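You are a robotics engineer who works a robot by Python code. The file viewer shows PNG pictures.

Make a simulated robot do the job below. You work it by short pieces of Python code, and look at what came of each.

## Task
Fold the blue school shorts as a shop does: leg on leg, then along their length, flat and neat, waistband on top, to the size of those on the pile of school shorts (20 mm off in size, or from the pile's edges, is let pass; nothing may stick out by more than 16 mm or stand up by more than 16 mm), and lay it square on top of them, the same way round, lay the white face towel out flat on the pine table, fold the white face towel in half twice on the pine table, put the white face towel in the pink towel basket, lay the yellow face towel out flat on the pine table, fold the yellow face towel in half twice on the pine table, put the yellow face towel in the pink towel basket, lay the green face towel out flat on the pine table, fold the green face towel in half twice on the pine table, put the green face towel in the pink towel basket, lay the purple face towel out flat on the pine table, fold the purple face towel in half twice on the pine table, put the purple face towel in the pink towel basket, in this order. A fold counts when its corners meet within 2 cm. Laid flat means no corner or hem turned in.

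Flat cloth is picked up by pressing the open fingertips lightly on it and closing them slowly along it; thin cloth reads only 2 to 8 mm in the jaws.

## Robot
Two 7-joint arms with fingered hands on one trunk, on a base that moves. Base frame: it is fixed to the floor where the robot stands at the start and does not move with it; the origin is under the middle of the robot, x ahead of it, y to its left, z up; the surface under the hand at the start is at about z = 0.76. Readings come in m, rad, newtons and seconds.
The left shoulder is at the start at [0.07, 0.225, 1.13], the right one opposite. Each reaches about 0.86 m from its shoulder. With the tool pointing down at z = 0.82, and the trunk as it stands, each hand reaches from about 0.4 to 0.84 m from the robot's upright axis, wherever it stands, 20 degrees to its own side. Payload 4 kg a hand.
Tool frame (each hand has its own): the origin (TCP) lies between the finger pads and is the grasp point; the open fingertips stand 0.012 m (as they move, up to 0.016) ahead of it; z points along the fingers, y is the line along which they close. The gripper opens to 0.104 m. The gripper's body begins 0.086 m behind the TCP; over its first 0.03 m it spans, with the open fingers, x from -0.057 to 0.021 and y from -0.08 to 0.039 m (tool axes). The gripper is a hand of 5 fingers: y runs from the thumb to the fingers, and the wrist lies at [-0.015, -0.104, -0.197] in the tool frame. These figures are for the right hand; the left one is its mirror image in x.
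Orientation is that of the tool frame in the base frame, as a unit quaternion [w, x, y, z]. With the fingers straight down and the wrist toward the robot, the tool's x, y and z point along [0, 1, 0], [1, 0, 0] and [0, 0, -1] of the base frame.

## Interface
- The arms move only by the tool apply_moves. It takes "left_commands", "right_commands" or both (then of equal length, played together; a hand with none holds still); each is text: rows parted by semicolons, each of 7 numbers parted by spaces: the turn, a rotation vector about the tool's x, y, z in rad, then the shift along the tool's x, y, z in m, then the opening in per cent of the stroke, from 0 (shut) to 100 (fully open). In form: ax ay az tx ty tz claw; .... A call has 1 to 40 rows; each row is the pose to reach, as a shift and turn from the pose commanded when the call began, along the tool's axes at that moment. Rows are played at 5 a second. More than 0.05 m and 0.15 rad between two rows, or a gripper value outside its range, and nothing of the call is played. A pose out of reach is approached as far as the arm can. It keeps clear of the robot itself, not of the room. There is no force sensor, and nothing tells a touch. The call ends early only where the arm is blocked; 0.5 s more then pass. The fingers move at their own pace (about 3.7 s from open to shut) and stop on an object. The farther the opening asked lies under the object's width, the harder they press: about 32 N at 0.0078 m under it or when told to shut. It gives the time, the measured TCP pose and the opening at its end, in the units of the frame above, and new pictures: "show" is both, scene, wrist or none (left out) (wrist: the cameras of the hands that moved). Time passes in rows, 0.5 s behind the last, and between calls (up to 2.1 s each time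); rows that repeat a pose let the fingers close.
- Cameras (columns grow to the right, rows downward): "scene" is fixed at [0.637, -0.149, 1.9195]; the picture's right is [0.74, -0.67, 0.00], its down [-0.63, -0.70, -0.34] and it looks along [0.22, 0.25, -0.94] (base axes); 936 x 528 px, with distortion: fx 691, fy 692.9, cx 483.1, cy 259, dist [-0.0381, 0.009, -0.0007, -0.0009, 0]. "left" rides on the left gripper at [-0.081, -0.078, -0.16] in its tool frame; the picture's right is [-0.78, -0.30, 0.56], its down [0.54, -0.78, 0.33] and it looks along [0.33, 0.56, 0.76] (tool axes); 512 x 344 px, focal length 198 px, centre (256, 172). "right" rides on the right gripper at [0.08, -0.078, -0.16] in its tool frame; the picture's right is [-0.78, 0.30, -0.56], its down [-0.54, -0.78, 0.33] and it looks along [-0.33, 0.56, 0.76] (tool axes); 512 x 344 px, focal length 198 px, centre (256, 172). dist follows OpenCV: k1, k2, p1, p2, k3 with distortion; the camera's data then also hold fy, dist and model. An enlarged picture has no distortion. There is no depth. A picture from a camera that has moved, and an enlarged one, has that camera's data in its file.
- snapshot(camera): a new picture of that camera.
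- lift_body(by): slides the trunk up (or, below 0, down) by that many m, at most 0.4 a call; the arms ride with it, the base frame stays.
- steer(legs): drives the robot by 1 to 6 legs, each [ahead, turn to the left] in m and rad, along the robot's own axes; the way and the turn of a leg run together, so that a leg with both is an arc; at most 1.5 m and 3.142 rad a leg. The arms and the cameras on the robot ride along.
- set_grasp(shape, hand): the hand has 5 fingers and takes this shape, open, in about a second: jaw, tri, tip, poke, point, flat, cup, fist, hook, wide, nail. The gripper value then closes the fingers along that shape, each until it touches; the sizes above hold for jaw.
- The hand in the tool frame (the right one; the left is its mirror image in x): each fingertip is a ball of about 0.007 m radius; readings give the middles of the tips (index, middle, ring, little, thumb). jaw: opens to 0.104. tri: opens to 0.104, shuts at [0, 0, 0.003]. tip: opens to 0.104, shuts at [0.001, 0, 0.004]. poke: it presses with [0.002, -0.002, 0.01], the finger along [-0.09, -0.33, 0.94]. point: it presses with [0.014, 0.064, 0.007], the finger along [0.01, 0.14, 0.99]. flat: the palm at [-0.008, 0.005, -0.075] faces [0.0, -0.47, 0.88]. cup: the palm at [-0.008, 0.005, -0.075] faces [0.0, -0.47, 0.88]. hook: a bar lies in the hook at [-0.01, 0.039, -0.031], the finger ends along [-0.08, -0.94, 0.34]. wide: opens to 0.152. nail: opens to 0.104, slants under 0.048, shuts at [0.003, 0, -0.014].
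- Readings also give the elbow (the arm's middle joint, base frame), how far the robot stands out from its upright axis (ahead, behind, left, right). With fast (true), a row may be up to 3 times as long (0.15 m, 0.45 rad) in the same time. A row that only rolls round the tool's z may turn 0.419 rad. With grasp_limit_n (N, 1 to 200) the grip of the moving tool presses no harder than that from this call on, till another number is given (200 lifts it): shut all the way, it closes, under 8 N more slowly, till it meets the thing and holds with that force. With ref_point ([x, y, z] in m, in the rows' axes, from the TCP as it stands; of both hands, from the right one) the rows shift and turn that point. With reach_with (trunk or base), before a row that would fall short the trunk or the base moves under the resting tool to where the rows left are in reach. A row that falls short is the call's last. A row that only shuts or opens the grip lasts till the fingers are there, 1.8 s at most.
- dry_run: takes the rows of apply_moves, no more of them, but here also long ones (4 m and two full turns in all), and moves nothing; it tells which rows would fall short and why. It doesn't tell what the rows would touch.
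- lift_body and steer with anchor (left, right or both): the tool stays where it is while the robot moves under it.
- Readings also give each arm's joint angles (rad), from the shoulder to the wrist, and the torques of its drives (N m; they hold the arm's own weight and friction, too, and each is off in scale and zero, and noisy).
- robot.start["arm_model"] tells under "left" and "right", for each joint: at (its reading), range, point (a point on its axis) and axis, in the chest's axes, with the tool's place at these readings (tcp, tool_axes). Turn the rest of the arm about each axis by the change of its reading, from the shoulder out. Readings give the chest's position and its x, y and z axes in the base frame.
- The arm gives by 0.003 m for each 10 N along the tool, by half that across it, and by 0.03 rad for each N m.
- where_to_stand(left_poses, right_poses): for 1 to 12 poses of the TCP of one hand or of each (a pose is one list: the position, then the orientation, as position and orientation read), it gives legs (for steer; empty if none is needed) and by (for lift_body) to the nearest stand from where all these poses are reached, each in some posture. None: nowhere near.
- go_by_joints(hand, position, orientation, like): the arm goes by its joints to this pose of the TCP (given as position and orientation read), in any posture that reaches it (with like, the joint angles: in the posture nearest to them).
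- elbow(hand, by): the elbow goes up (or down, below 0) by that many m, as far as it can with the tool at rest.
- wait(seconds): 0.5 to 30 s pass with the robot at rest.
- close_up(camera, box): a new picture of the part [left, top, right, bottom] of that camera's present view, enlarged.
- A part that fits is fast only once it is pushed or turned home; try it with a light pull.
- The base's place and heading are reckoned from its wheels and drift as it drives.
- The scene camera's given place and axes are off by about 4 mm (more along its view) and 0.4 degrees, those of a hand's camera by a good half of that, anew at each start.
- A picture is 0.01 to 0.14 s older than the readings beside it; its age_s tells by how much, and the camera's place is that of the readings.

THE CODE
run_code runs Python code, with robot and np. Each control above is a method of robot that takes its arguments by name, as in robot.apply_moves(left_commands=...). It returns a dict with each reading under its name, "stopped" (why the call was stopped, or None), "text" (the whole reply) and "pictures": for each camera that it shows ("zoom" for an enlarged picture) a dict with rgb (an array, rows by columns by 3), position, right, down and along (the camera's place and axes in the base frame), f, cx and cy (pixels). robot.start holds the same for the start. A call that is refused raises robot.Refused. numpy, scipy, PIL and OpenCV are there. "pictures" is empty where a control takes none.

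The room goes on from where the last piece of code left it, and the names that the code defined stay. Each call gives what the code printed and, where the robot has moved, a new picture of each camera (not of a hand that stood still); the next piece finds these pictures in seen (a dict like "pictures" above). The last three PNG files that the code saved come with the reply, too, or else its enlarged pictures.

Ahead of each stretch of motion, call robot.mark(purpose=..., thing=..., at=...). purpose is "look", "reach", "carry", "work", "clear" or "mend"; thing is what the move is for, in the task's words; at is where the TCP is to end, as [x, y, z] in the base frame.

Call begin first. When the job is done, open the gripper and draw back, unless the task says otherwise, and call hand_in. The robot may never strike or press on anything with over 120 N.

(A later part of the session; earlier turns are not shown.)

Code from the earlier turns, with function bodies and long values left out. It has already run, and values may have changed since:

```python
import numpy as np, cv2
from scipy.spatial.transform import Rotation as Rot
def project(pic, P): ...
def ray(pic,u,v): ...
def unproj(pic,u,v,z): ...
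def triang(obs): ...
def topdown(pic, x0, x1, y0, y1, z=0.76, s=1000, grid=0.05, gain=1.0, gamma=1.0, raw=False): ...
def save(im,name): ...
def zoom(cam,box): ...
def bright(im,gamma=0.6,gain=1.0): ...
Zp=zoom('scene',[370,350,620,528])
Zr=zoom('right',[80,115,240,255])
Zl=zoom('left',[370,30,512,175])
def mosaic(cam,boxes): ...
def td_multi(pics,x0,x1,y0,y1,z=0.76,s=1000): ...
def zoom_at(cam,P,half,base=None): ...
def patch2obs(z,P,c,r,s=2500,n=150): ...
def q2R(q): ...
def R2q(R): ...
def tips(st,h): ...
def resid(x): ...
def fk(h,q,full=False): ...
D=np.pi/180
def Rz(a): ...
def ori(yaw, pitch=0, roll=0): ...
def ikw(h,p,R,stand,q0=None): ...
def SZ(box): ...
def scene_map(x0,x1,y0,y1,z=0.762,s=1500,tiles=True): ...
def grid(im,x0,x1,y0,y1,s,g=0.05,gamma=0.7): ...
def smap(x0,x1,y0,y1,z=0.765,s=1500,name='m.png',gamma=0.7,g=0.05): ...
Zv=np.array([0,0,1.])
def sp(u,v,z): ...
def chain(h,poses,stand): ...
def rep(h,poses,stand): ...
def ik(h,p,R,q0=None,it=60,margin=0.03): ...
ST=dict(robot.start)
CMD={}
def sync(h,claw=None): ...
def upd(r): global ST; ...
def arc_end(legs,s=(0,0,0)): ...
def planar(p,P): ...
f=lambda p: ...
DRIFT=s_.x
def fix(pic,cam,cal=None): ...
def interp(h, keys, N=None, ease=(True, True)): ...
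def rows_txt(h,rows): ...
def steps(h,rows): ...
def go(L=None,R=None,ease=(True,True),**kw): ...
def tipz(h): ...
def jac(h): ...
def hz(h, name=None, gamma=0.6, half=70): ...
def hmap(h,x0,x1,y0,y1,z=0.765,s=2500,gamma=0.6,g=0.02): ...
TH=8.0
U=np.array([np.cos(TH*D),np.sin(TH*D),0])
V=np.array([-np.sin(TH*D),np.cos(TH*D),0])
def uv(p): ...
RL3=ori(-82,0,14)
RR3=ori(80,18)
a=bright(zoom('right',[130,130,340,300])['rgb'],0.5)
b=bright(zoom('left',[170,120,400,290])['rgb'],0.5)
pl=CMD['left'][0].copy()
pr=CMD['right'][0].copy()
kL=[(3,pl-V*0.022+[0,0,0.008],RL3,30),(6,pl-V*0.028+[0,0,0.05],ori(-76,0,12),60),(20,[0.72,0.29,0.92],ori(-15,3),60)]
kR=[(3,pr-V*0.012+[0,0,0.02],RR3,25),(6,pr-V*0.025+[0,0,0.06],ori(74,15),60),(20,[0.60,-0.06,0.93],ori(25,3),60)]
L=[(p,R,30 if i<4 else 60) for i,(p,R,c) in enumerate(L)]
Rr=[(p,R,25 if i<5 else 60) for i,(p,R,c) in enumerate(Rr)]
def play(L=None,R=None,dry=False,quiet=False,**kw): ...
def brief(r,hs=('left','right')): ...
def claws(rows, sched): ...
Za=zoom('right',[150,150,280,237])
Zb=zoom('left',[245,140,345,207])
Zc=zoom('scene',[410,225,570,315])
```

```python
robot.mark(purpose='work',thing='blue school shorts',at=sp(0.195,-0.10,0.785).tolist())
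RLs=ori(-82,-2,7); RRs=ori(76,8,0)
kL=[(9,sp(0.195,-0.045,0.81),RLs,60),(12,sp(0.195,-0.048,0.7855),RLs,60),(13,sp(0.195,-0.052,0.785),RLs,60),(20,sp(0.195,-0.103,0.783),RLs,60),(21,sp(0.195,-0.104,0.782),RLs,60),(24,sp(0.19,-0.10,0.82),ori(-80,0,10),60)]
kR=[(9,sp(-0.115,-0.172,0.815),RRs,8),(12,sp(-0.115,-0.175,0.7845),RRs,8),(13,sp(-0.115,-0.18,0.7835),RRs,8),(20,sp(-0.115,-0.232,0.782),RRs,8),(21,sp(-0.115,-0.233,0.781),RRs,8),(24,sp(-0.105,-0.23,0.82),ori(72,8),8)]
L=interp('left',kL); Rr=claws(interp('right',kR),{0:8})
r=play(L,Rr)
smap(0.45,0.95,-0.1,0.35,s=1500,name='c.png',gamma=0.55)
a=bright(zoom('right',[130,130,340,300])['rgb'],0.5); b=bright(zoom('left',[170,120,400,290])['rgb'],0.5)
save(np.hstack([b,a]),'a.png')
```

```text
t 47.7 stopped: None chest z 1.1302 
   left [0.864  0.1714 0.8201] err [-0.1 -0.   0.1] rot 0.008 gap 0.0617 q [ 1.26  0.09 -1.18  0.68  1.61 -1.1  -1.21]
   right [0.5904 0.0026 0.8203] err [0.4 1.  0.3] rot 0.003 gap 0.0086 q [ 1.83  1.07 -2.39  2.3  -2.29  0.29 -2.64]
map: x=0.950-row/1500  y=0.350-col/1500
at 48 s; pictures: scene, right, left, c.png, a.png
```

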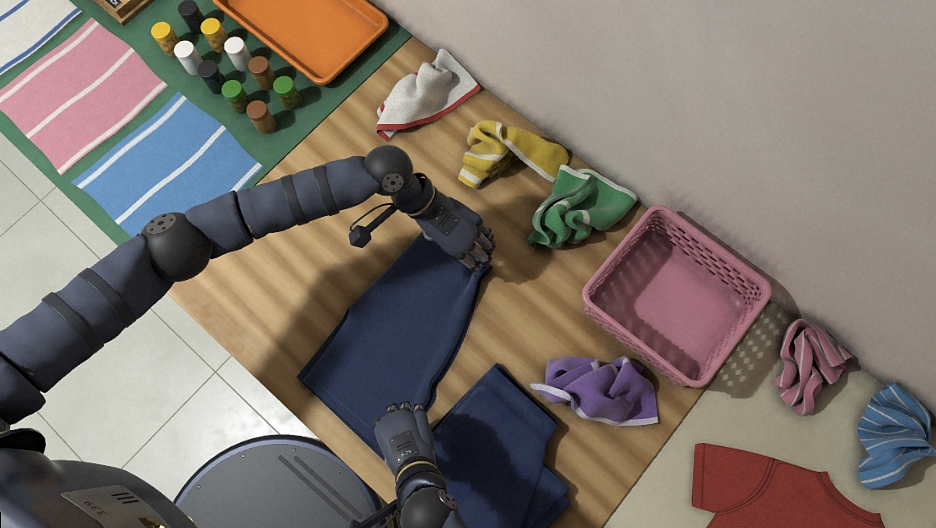

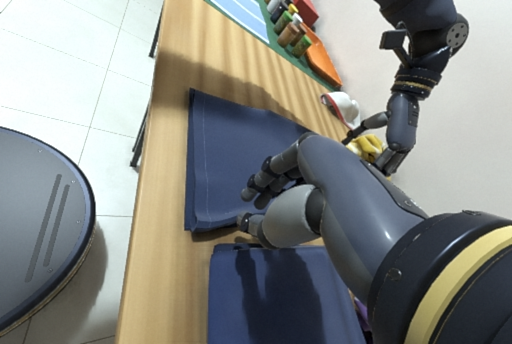

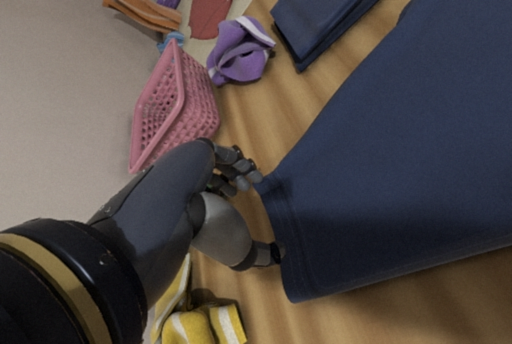

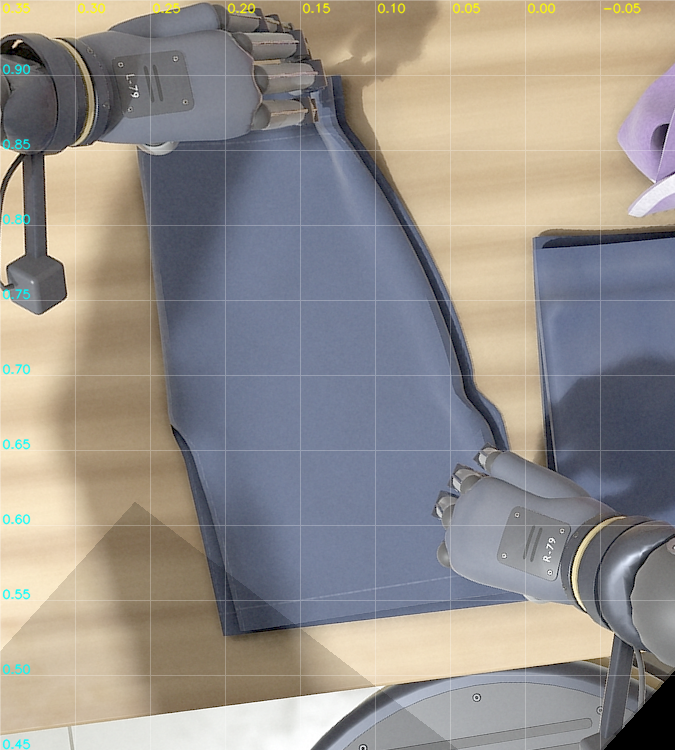

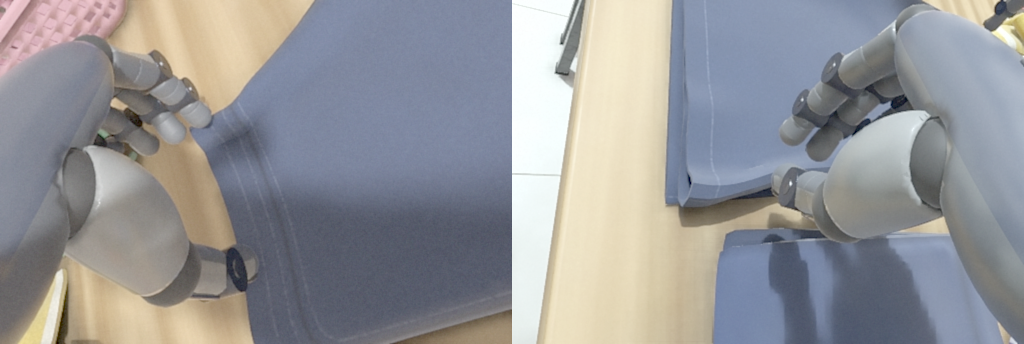

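```python
Zq=fix(zoom('right',[195,225,372,344]),'right'); save(bright(Zq['rgb'],0.45),'a.png')
im=topdown(fix(Zr,'right'),0.55,0.82,-0.28,0.02,z=0.775,s=2000,raw=True)
# the first pictures were taken before the drive: shift them into the present frame
def moved(p):
    p=dict(p); p['position']=planar(DRIFT,p['position'])
    for k in ('right','down','along'): p[k]=Rz(DRIFT[2])@p[k]
    return p
Zr_=moved(fix(Zr,'right')); Zl_=moved(fix(Zl,'left')); Zp_=fix(Zp,'scene')
for n,o in {'far-left top':[(Zp_,467,48),(Zr_,229,39),(Zl_,198,180)],'far-right top':[(Zp_,652,220),(Zr_,357,109),(Zl_,338,75)],'near-left top':[(Zp_,208,342),(Zr_,102,236),(Zl_,408,308)],'near-left low':[(Zp_,211,313),(Zr_,96,221),(Zl_,377,315)]}.items():
    P,res=triang(o); print(n,P,np.round(res,4))
im,_=scene_map(0.55,0.82,-0.28,0.02,0.775,2000)
save(np.hstack([grid(topdown(Zr_,0.55,0.82,-0.28,0.02,z=0.775,s=2000,raw=True),0.55,0.82,-0.28,0.02,2000,0.02,0.5),grid(im,0.55,0.82,-0.28,0.02,2000,0.02,0.5)]),'b.png')
save(bright(zoom('scene',[450,438,610,528])['rgb'],0.45),'c.png')
```

```text
far-left top [ 0.785  -0.0082  0.7741] [0.0021 0.0002 0.0021]
far-right top [ 0.7931 -0.1503  0.7818] [0.002  0.0018 0.0005]
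near-left top [ 0.572  -0.0353  0.784 ] [0.0002 0.0008 0.0007]
near-left low [ 0.5819 -0.023   0.7686] [0.0004 0.0003 0.0001]
at 48 s; pictures: a.png, b.png, c.png
```

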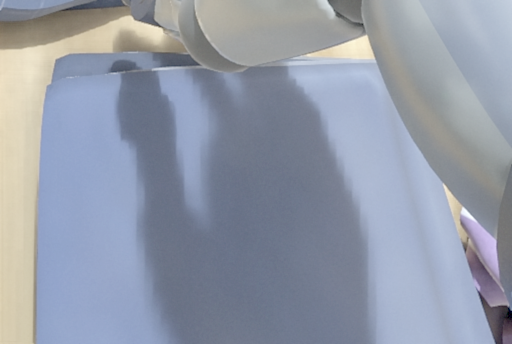

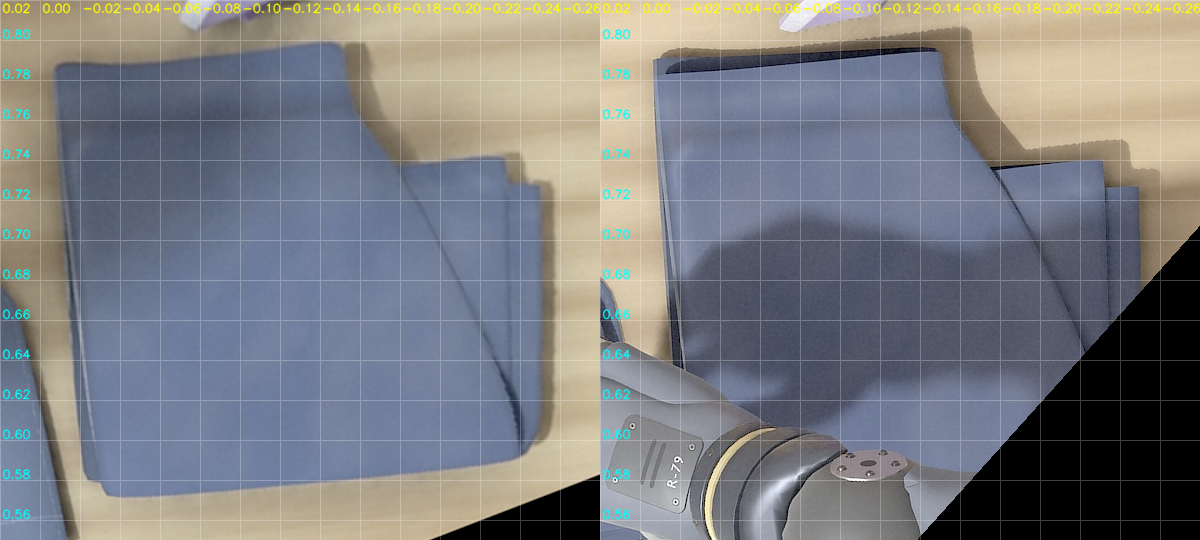

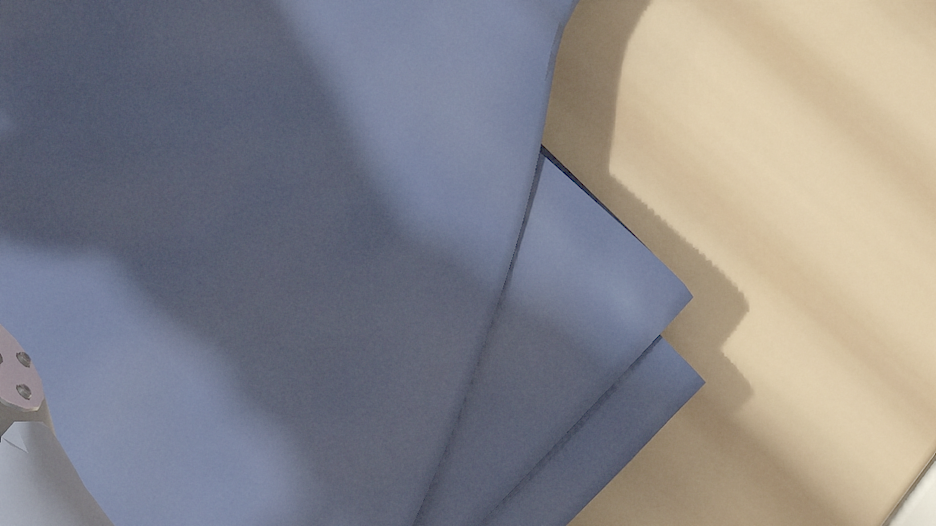

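```python
Za=fix(zoom('right',[170,185,270,252]),'right'); Zb=fix(zoom('left',[235,150,335,217]),'left')
save(np.hstack([bright(Za['rgb'],0.5),bright(Zb['rgb'],0.45)]),'a.png')
Zc=fix(zoom('scene',[400,240,560,330]),'scene'); save(bright(Zc['rgb'],0.5),'b.png')
Zd=fix(zoom('right',[170,60,340,174]),'right'); save(bright(Zd['rgb'],0.45),'c.png')
```

```text
at 48 s; pictures: a.png, b.png, c.png
```

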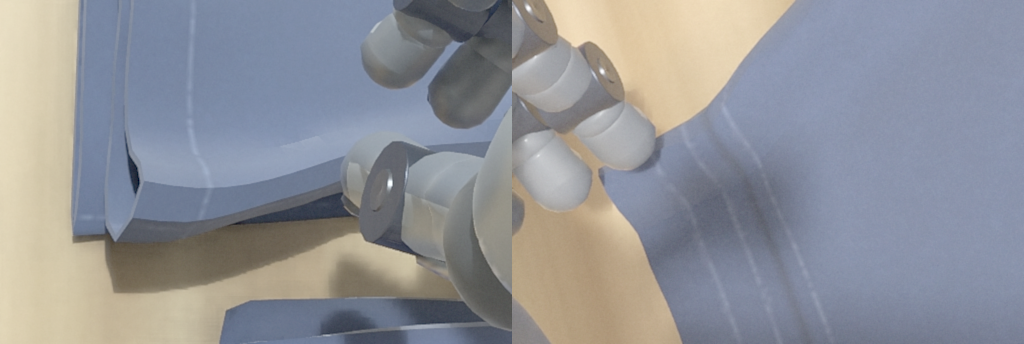

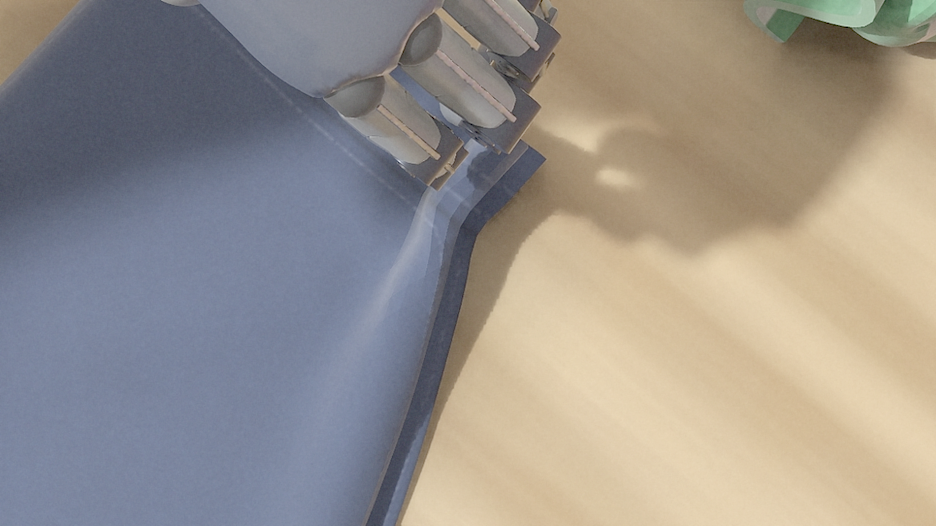

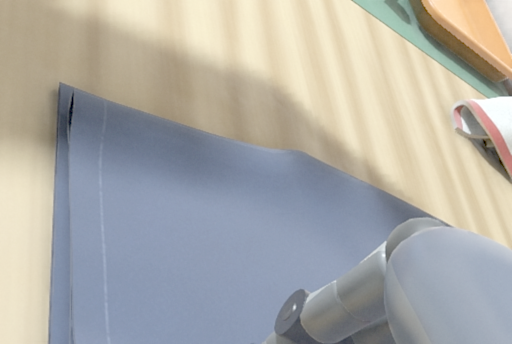

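```python
PT=4.5; UP=np.array([np.cos(PT*D),np.sin(PT*D),0]); VP=np.array([-np.sin(PT*D),np.cos(PT*D),0]); OP=np.array([0.572,-0.023,0])
def pp(u,v,z): return OP+u*UP+v*VP+z*Zv
vL,vR=-0.042,-0.188
def test(yw,rl,pe,pt=15):
    GL=ori(TH-yw,1.5,-rl); GR=ori(TH+yw,1.5,rl)
    kL=[(8,sp(0.005,vL,0.81),GL,65),(10,sp(0.005,vL,0.776),GL,65),(20,pp(0.24,vL+0.004,1.01),ori(PT-yw,pt,-rl),65),(30,pp(0.03,vL+0.004,0.805),ori(PT-yw,pe,-rl),65)]
    kR=[(8,sp(0.005,vR,0.81),GR,65),(10,sp(0.005,vR,0.776),GR,65),(20,pp(0.24,vR+0.004,1.01),ori(PT+yw,pt,rl),65),(30,pp(0.03,vR+0.004,0.805),ori(PT+yw,pe,rl),65)]
    print('---',yw,rl,pe,pt); return go(kL,kR,dry=True)
test(8,8,30); test(12,10,20)
```

```text
--- 8 8 30 15
left rows 30 max step 0.054 m 0.262 rad
right rows 30 max step 0.054 m 0.181 rad
DRY: every row is in reach
--- 12 10 20 15
left rows 30 max step 0.054 m 0.251 rad
right rows 30 max step 0.054 m 0.169 rad
DRY: every row is in reach
at 48 s; pictures: scene
```

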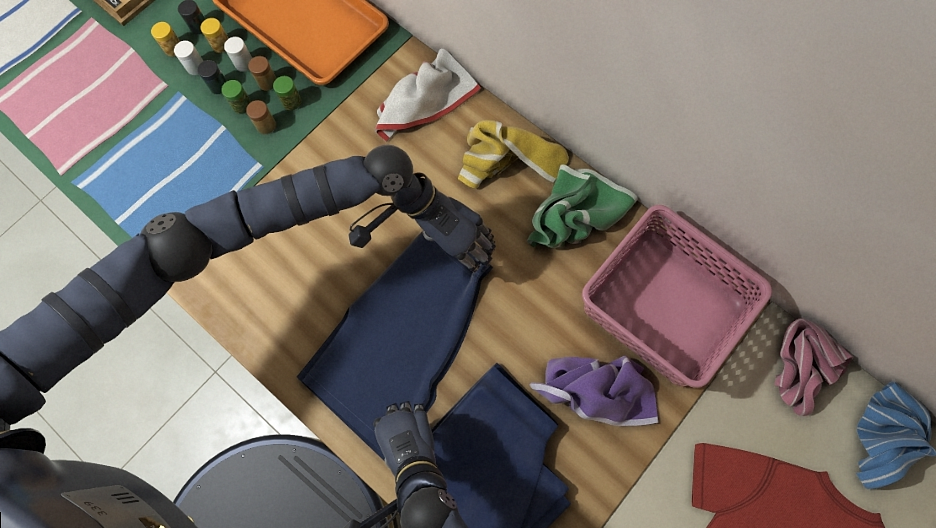

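```python
def campos(h,row): return row[0]+row[1]@np.array([0.08 if h=='right' else -0.081,-0.078,-0.16])
yw,rl=8,8
GL=ori(TH-yw,1.5,-rl); GR=ori(TH+yw,1.5,rl)
robot.mark(purpose='reach',thing='blue school shorts',at=sp(0.005,vL,0.776).tolist())
kL=[(8,sp(0.08,-0.03,0.83),ori(-38,0,0),65),(16,sp(0.005,vL,0.80),GL,65),(20,sp(0.005,vL,0.777),GL,65)]
kR=[(8,sp(-0.04,-0.21,0.835),ori(42,4,5),65),(16,sp(0.005,vR,0.80),GR,65),(20,sp(0.005,vR,0.777),GR,65)]
L=claws(interp('left',kL),{0:65}); Rr=claws(interp('right',kR),{0:65})
print(min(np.linalg.norm(campos('left',a)-campos('right',b)) for a,b in zip(L,Rr)))
r=play(L,Rr)
for h in ('left','right'): tipz(h)
save(np.hstack([hz('left',half=85),hz('right',half=85)]),'a.png')
```

```text
0.05451221733709173
t 51.9 stopped: None chest z 1.1297 
   left [0.6729 0.2035 0.7788] err [0.1 0.4 1.8] rot 0.010 gap 0.0663 q [ 0.88  0.61 -1.29  1.99  0.44 -1.27  1.23]
   right [0.6936 0.0599 0.7776] err [0.5 1.4 0.6] rot 0.006 gap 0.0680 q [ 1.37  0.74 -1.89  2.05 -2.65  1.02 -1.52]
   left tips [[0.7133, 0.1972, 0.776], [0.7132, 0.2141, 0.7744], [0.715, 0.2314, 0.7762], [0.632, 0.2026, 0.7747]]
   right tips [[0.7302, 0.0768, 0.7754], [0.736, 0.0611, 0.7737], [0.7406, 0.0444, 0.7744], [0.6539, 0.0486, 0.7733]]
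at 52 s; pictures: scene, right, left, a.png
```

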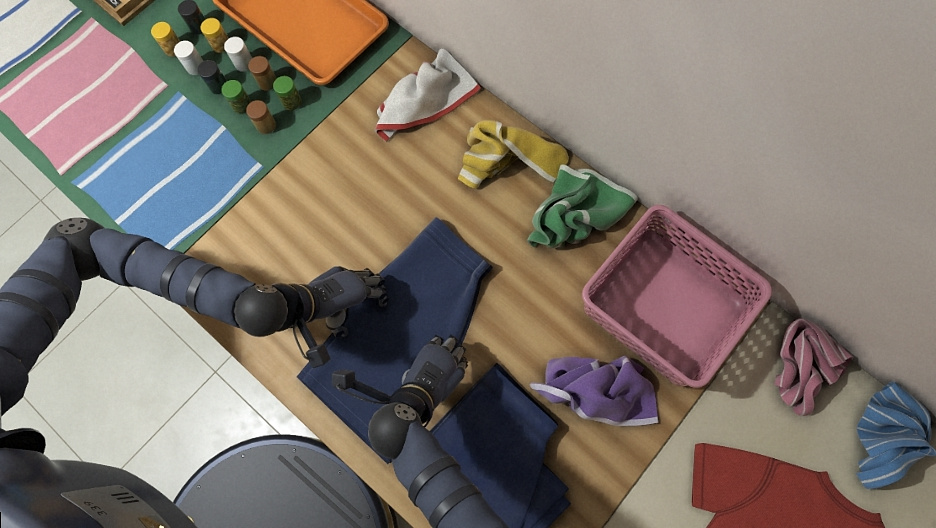

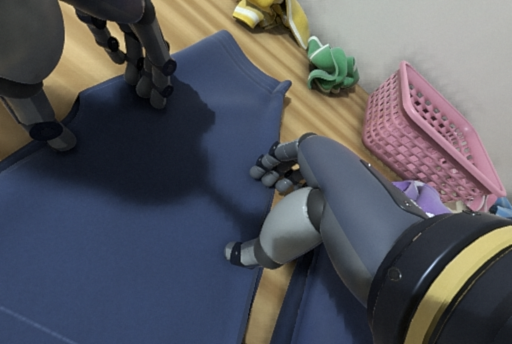

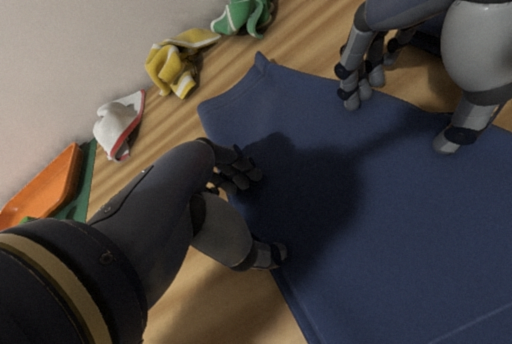

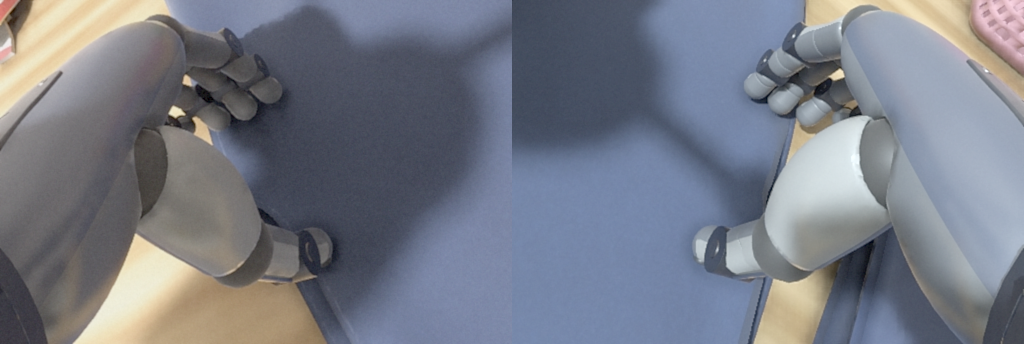

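```python
robot.mark(purpose='work',thing='blue school shorts',at=sp(0.005,vL,0.777).tolist())
GL=ori(TH-yw,2.2,-rl); GR=ori(TH+yw,2.2,rl)
L=claws(interp('left',[(6,sp(0.005,vL,0.7772),GL,33)]),{0:33}); Rr=claws(interp('right',[(2,sp(0.005,vR,0.7762),None,33),(6,None,GR,33)]),{0:33})
r=play(L,Rr)
for h in ('left','right'): tipz(h)
save(np.hstack([hz('left',half=85,gamma=0.5),hz('right',half=85,gamma=0.5)]),'a.png')
```

```text
t 53.6 stopped: None chest z 1.1297 
   left [0.6722 0.2037 0.7785] err [-0.6  0.6  1.3] rot 0.010 gap 0.0340 q [ 0.87  0.61 -1.29  2.    0.41 -1.27  1.24]
   right [0.6933 0.0593 0.7771] err [0.2 0.8 0.9] rot 0.005 gap 0.0184 q [ 1.36  0.75 -1.88  2.05 -2.66  1.02 -1.5 ]
   left tips [[0.6967, 0.1979, 0.7764], [0.6963, 0.2135, 0.7736], [0.6976, 0.2312, 0.7758], [0.6474, 0.2032, 0.7759]]
   right tips [[0.7032, 0.0686, 0.7769], [0.7104, 0.0533, 0.7728], [0.7115, 0.0358, 0.7731], [0.6844, 0.0582, 0.7756]]
at 54 s; pictures: scene, right, left, a.png
```

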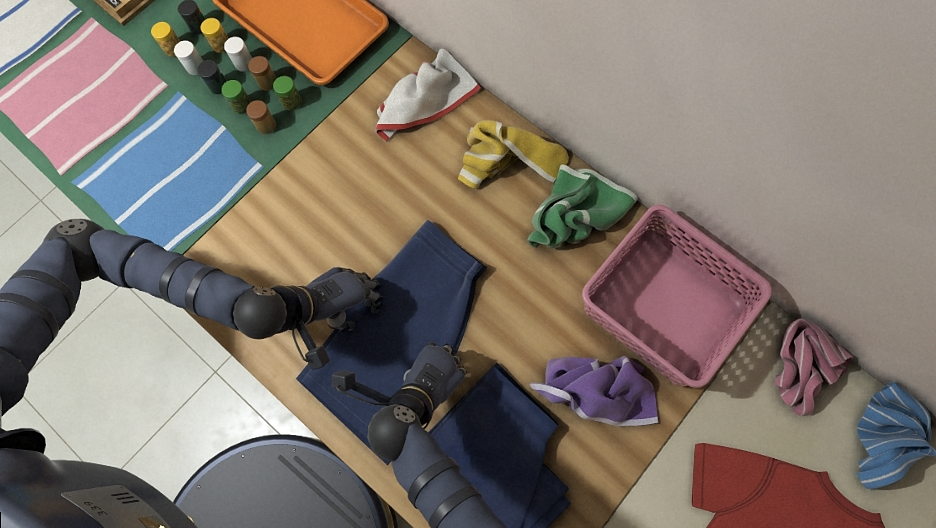

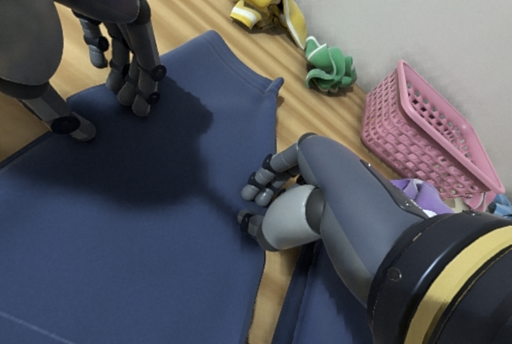

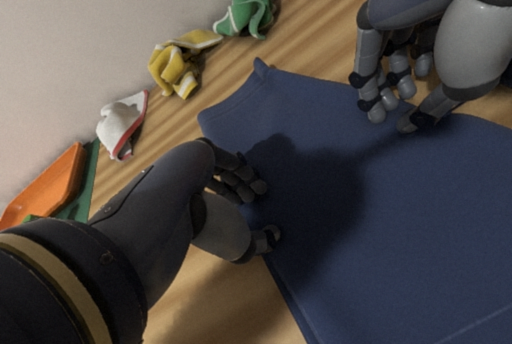

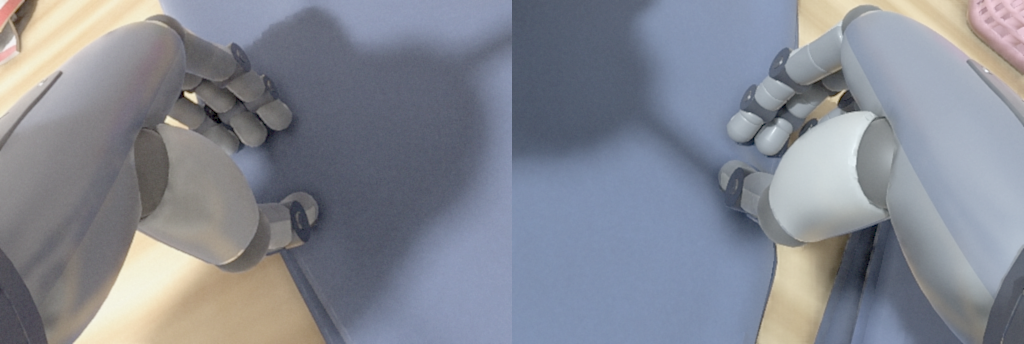

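```python
for h in ('left','right'): print(ST[h+'_fingertips'])
r=upd(robot.wait(seconds=0.5))
for h in ('left','right'): print(ST[h+'_finger_gap'],ST[h+'_position'],ST[h+'_fingertips']); tipz(h)
smap(0.45,0.95,-0.1,0.35,s=1500,name='c.png',gamma=0.55)
save(np.hstack([hz('left',half=85,gamma=0.5),hz('right',half=85,gamma=0.5)]),'a.png')
```

```text
[[-0.0056, 0.0244, 0.0037], [0.0102, 0.024, 0.0044], [0.0275, 0.0255, 0.0], [0.0433, 0.0274, -0.0119], [0.0, -0.0249, 0.0018]]
[[0.0061, 0.012, 0.0016], [-0.011, 0.0147, 0.0033], [-0.0279, 0.0111, 0.0004], [-0.043, 0.0156, -0.0121], [0.0012, -0.0089, 0.0013]]
0.0346 [0.6723, 0.2037, 0.7786] [[-0.0056, 0.0244, 0.0037], [0.0102, 0.024, 0.0044], [0.0269, 0.0253, 0.0005], [0.0433, 0.0274, -0.0119], [0.0, -0.0249, 0.0018]]
   left tips [[0.6968, 0.1979, 0.7765], [0.6964, 0.2135, 0.7737], [0.6975, 0.2305, 0.7755], [0.6475, 0.2032, 0.776]]
0.0144 [0.6934, 0.0594, 0.7773] [[0.0059, 0.0133, 0.004], [-0.0108, 0.0137, 0.004], [-0.028, 0.0085, -0.0003], [-0.0431, 0.0107, -0.0117], [0.0, -0.0129, 0.0012]]
   right tips [[0.7046, 0.0692, 0.7747], [0.7095, 0.0534, 0.7723], [0.7092, 0.035, 0.7739], [0.681, 0.0561, 0.7756]]
map: x=0.950-row/1500  y=0.350-col/1500
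at 54 s; pictures: scene, c.png, a.png
```

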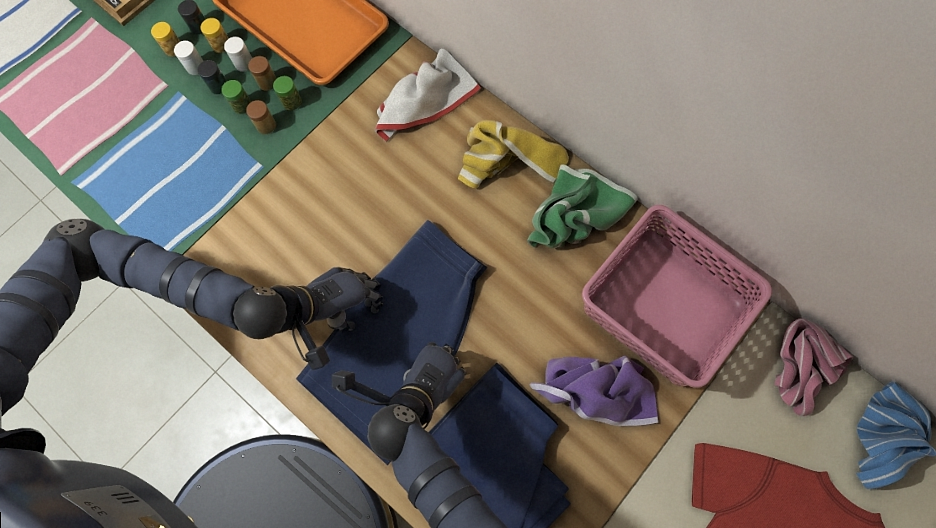

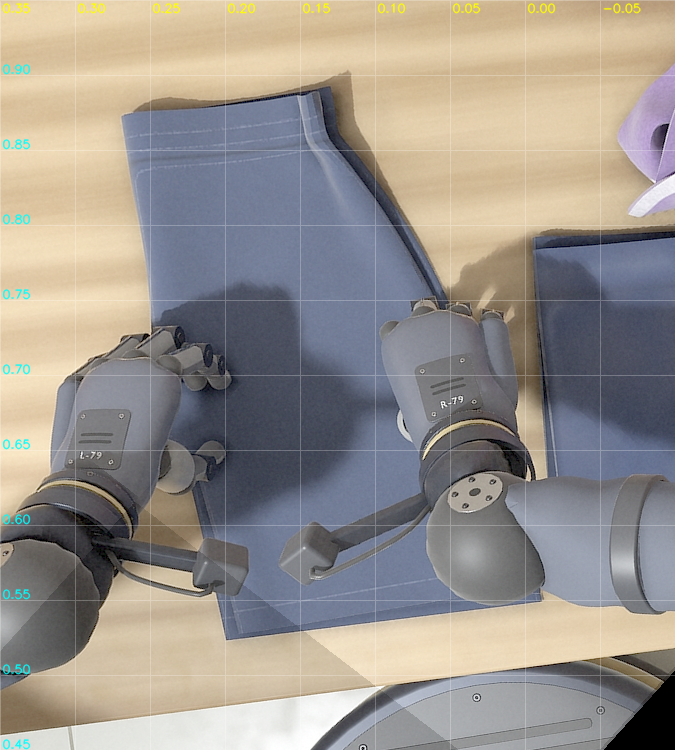

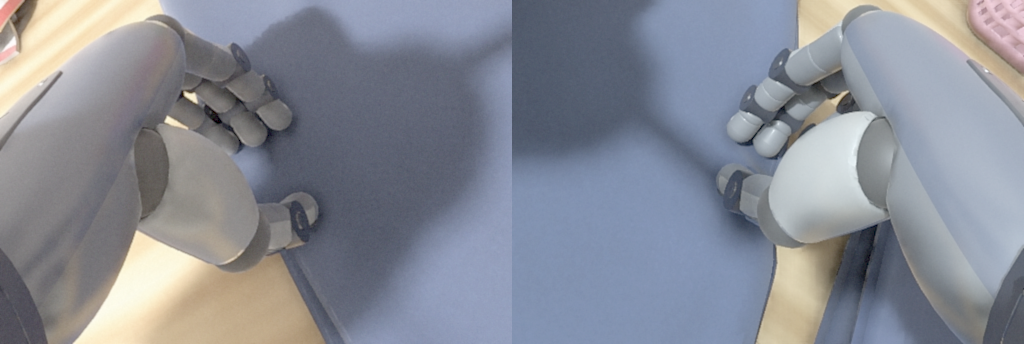

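```python
C=np.array([0.663,0.242,0]); TH=7.0; U=np.array([np.cos(TH*D),np.sin(TH*D),0]); V=np.array([-np.sin(TH*D),np.cos(TH*D),0])
vL,vR=-0.045,-0.186; ywL,ywR=TH-2,TH+14
robot.mark(purpose='mend',thing='blue school shorts',at=sp(0,vL,0.776).tolist())
pl=CMD['left'][0].copy(); pr=CMD['right'][0].copy()
kL=[(3,pl+[0,0,0.018],None,33),(15,sp(0,vL,0.792),ori(ywL,1.9,-8),100),(19,sp(0,vL,0.776),None,100)]
kR=[(3,pr+[0,0,0.018],None,33),(15,sp(0,vR,0.792),ori(ywR,1.9,8),100),(19,sp(0,vR,0.7755),None,100)]
L=claws(interp('left',kL),{0:33,2:100}); Rr=claws(interp('right',kR),{0:33,2:100})
print(min(np.linalg.norm(campos('left',a)-campos('right',b)) for a,b in zip(L,Rr)))
r=play(L,Rr)
for h in ('left','right'): tipz(h); print(ST[h+'_fingertips'])
```

```text
0.05102050282835912
t 58.6 stopped: None chest z 1.1297 
   left [0.6684 0.198  0.7772] err [-0.1  0.7  1.2] rot 0.007 gap 0.0973 q [ 0.86  0.57 -1.3   2.01  0.36 -1.35  1.33]
   right [0.6853 0.0584 0.7764] err [-0.4  1.   0.9] rot 0.007 gap 0.0980 q [ 1.37  0.78 -1.9   2.06 -2.66  0.95 -1.58]
   left tips [[0.7232, 0.1964, 0.776], [0.7263, 0.2135, 0.7735], [0.7262, 0.2303, 0.7746], [0.61, 0.1927, 0.7744]]
[[-0.0062, 0.0543, 0.004], [0.0107, 0.0589, 0.0044], [0.0272, 0.0604, 0.0011], [0.0425, 0.057, -0.0189], [0.0002, -0.0587, 0.0007]]
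   right tips [[0.7334, 0.0835, 0.7755], [0.7437, 0.0691, 0.7737], [0.7508, 0.055, 0.7751], [0.6303, 0.0376, 0.7724]]
[[0.0058, 0.0538, 0.0038], [-0.0115, 0.0582, 0.0033], [-0.0268, 0.0599, -0.0002], [-0.0427, 0.0563, -0.0188], [0.0, -0.0589, 0.0018]]
at 59 s; pictures: scene, right, left
```

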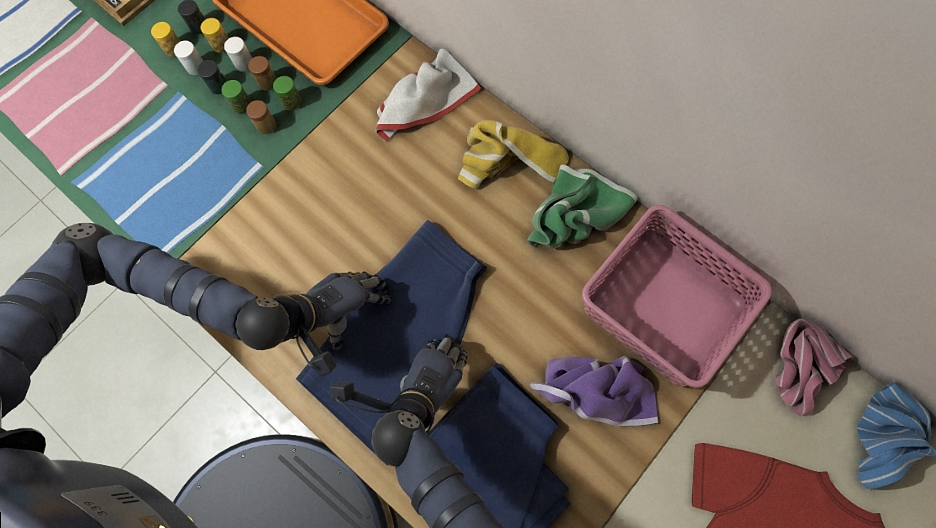

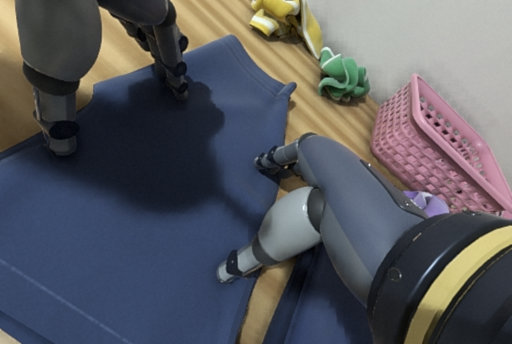

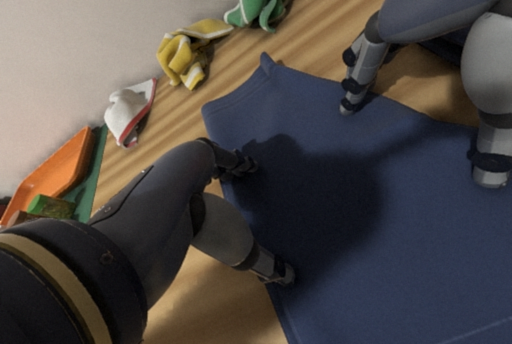

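```python
robot.mark(purpose='work',thing='blue school shorts',at=sp(0,vL,0.776).tolist())
def pinch_rows(p,yaw,roll,dz,g0=0.104,n=None,pmax=9,shift=None,extra=0):
    n=n or int(np.ceil(g0/0.0058))+1; out=[]
    for i in range(1,n+1):
        g=max(0,g0-0.029*(0.2*i+0.15)); s=g+0.014
        pit=min(pmax,np.degrees(np.arctan(dz/s)))+extra
        q=np.array(p,float)+(0 if shift is None else np.array(shift)*(1-g/g0))
        out.append((q,ori(yaw,pit,roll),0))
    return out
L=pinch_rows(sp(0,vL,0.7752),ywL,-8,0.0045); Rr=pinch_rows(sp(0,vR,0.7745),ywR,8,0.0037)
r=play(L,Rr)
for h in ('left','right'): tipz(h); print(ST[h+'_fingertips'])
save(np.hstack([hz('left',half=85,gamma=0.5),hz('right',half=85,gamma=0.5)]),'a.png')
```

```text
t 64.3 stopped: None chest z 1.1293 
   left [0.6675 0.1982 0.7801] err [-1.   0.9  4.9] rot 0.011 gap 0.0467 q [ 0.82  0.59 -1.32  2.06  0.19 -1.35  1.39]
   right [0.6866 0.059  0.7788] err [0.9 1.6 4.3] rot 0.005 gap 0.0006 q [ 0.8   0.8  -1.29  2.11 -2.85  1.09 -1.9 ]
   left tips [[0.7192, 0.1969, 0.7831], [0.6688, 0.2088, 0.776], [0.6734, 0.2263, 0.7763], [0.6366, 0.194, 0.7723]]
[[-0.0061, 0.0512, 0.0054], [0.0109, 0.0018, 0.003], [0.0277, 0.0082, 0.0013], [0.0434, 0.0429, -0.013], [-0.0004, -0.032, 0.0033]]
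   right tips [[0.6852, 0.0655, 0.7774], [0.6941, 0.0508, 0.7724], [0.6973, 0.0329, 0.7754], [0.6681, 0.054, 0.772]]
[[0.0063, 0.0007, 0.0024], [-0.0112, 0.0032, 0.0054], [-0.0284, 0.0006, -0.0005], [-0.0425, 0.0024, -0.0114], [0.0011, -0.0199, 0.004]]
at 65 s; pictures: scene, right, left, a.png
```

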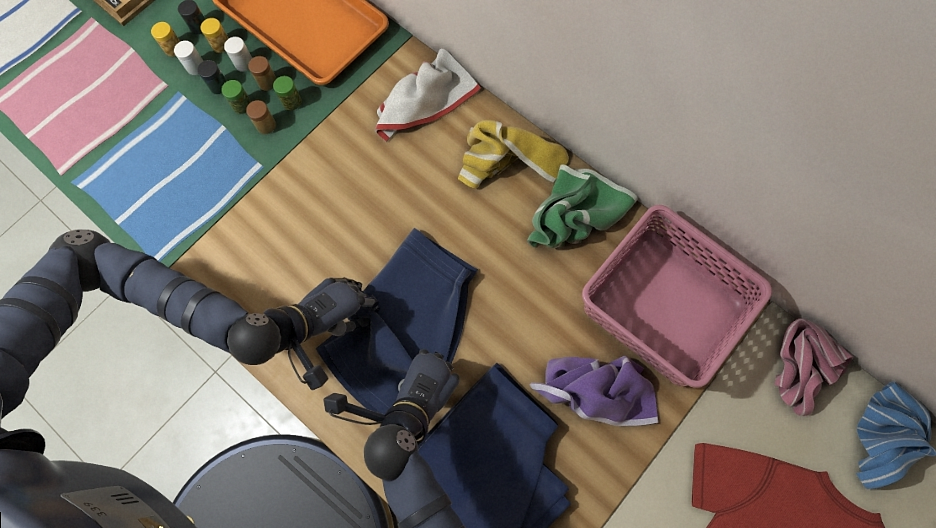

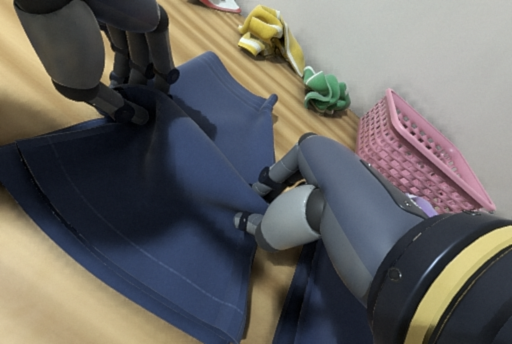

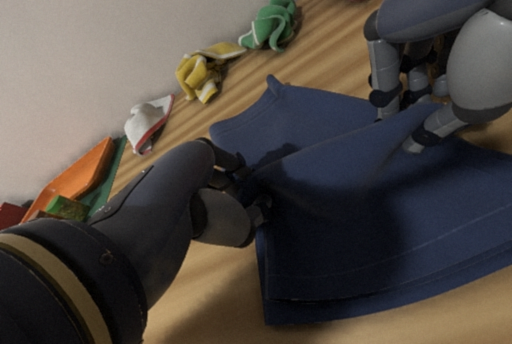

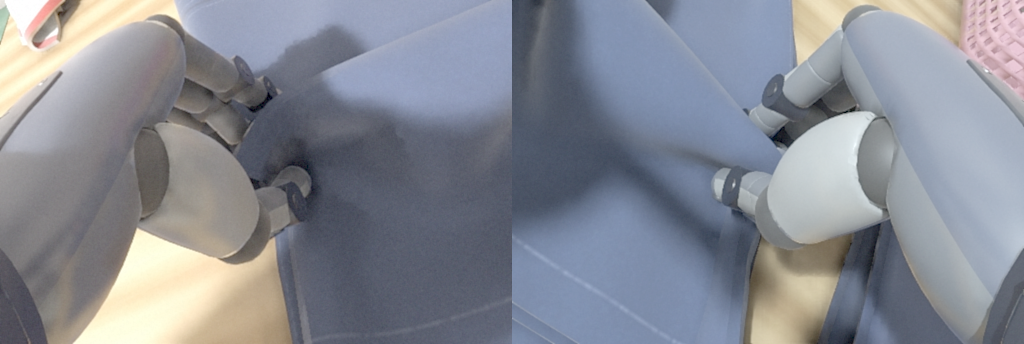

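```python
r=go([(2,sp(0,vL,0.7795),ori(ywL,7,-8),0),(8,None,None,0)],[(2,sp(0,vR,0.7785),None,0),(8,None,None,0)])
for h in ('left','right'): tipz(h); print(ST[h+'_fingertips'])
save(np.hstack([hz('left',half=85,gamma=0.5),hz('right',half=85,gamma=0.5)]),'a.png')
smap(0.45,0.95,-0.1,0.35,s=1500,name='c.png',gamma=0.55)
```

```text
t 67.0 stopped: None chest z 1.1293 
   left [0.6675 0.1963 0.7805] err [-1. -1.  1.] rot 0.011 gap 0.0099 q [ 0.83  0.58 -1.32  2.05  0.23 -1.35  1.37]
   right [0.6854 0.0595 0.7802] err [-0.3  2.1  1.7] rot 0.007 gap 0.0000 q [ 0.79  0.8  -1.29  2.12 -2.86  1.1  -1.88]
   left tips [[0.6922, 0.1941, 0.7813], [0.6728, 0.2075, 0.7742], [0.669, 0.2243, 0.7769], [0.6734, 0.1897, 0.7866]]
[[-0.0042, 0.0243, 0.0028], [0.0115, 0.0055, 0.0056], [0.028, 0.0037, 0.0004], [0.0423, 0.0368, -0.0118], [-0.0078, 0.006, -0.0044]]
   right tips [[0.6873, 0.0683, 0.777], [0.6935, 0.0524, 0.7741], [0.696, 0.0334, 0.7767], [0.6716, 0.0577, 0.7758]]
[[0.007, 0.0042, 0.005], [-0.0103, 0.0042, 0.0054], [-0.0284, 0.0006, -0.0005], [-0.0425, 0.0024, -0.0114], [0.0026, -0.0141, 0.0026]]
map: x=0.950-row/1500  y=0.350-col/1500
at 67 s; pictures: scene, a.png, c.png
```

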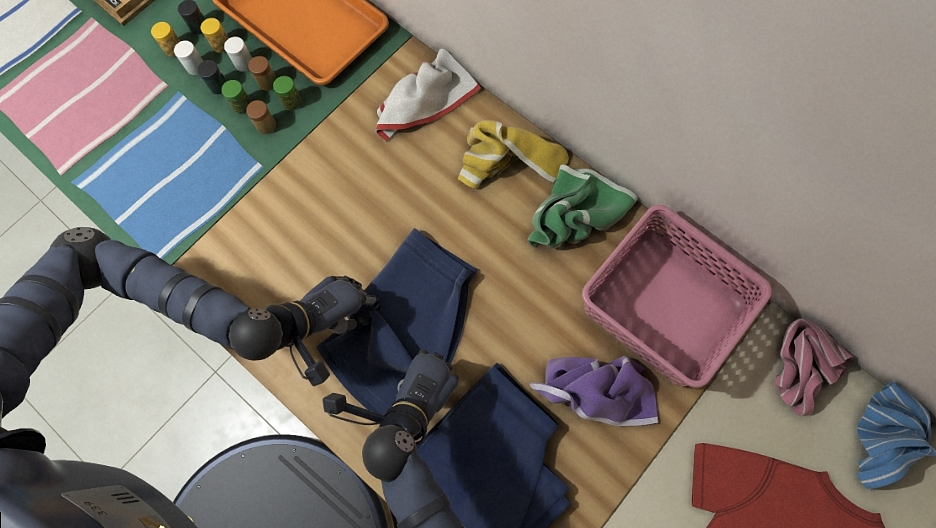

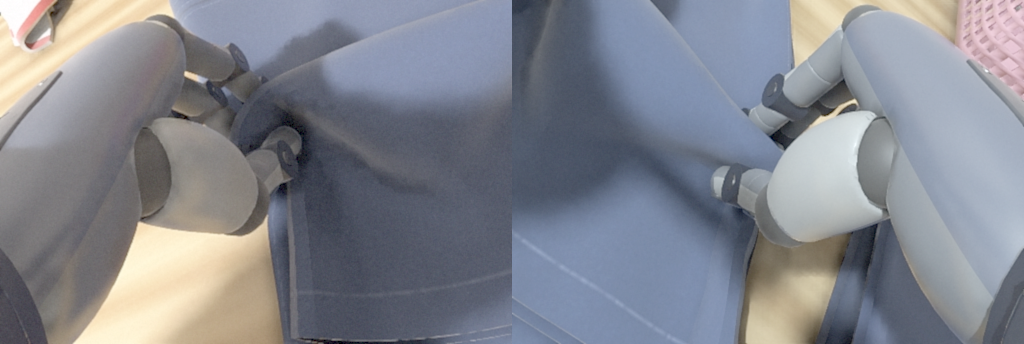

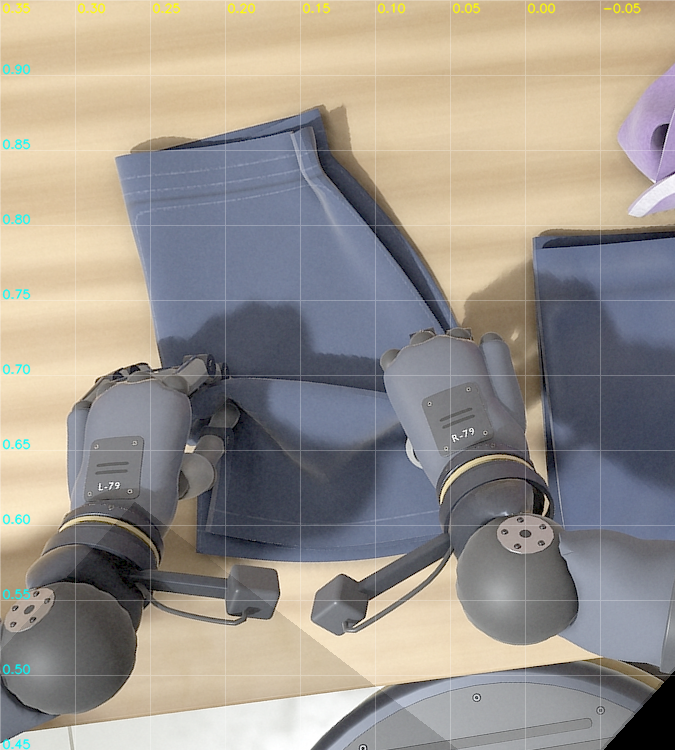

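```python
robot.mark(purpose='carry',thing='blue school shorts',at=pp(0.03,-0.045,0.805).tolist())
r=go([(9,sp(0.01,vL,0.85),ori(ywL-2,7,-8),0)],[(9,sp(0.01,vR,0.85),ori(ywR-2,9,8),0)])
for h in ('left','right'): tipz(h); print(ST[h+'_fingertips'])
save(np.hstack([hz('left',half=110,gamma=0.5),hz('right',half=110,gamma=0.5)]),'a.png')
smap(0.45,0.95,-0.1,0.35,s=1500,name='c.png',gamma=0.55)
```

```text
t 69.1 stopped: None chest z 1.1303 
   left [0.6781 0.1979 0.8503] err [-0.3 -0.7  0.3] rot 0.003 gap 0.0097 q [ 0.95  0.59 -1.23  2.11  0.42 -1.44  1.3 ]
   right [0.6957 0.0603 0.8502] err [0.1 1.7 0.2] rot 0.009 gap 0.0000 q [ 0.93  0.81 -1.22  2.2  -2.68  1.25 -1.91]
   left tips [[0.7028, 0.194, 0.8493], [0.6806, 0.2084, 0.8432], [0.6804, 0.2258, 0.8465], [0.6834, 0.1902, 0.8573]]
[[-0.005, 0.0241, 0.0046], [0.0112, 0.0023, 0.0059], [0.028, 0.0037, 0.0004], [0.0423, 0.0368, -0.0118], [-0.0088, 0.0056, -0.0052]]
   right tips [[0.6979, 0.0691, 0.847], [0.7032, 0.0531, 0.8442], [0.7055, 0.0339, 0.8466], [0.6819, 0.0589, 0.8458]]
[[0.007, 0.0042, 0.005], [-0.0101, 0.0039, 0.0053], [-0.0284, 0.0006, -0.0005], [-0.0425, 0.0024, -0.0114], [0.0026, -0.0141, 0.0026]]
map: x=0.950-row/1500  y=0.350-col/1500
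at 69 s; pictures: scene, right, left, a.png, c.png
```

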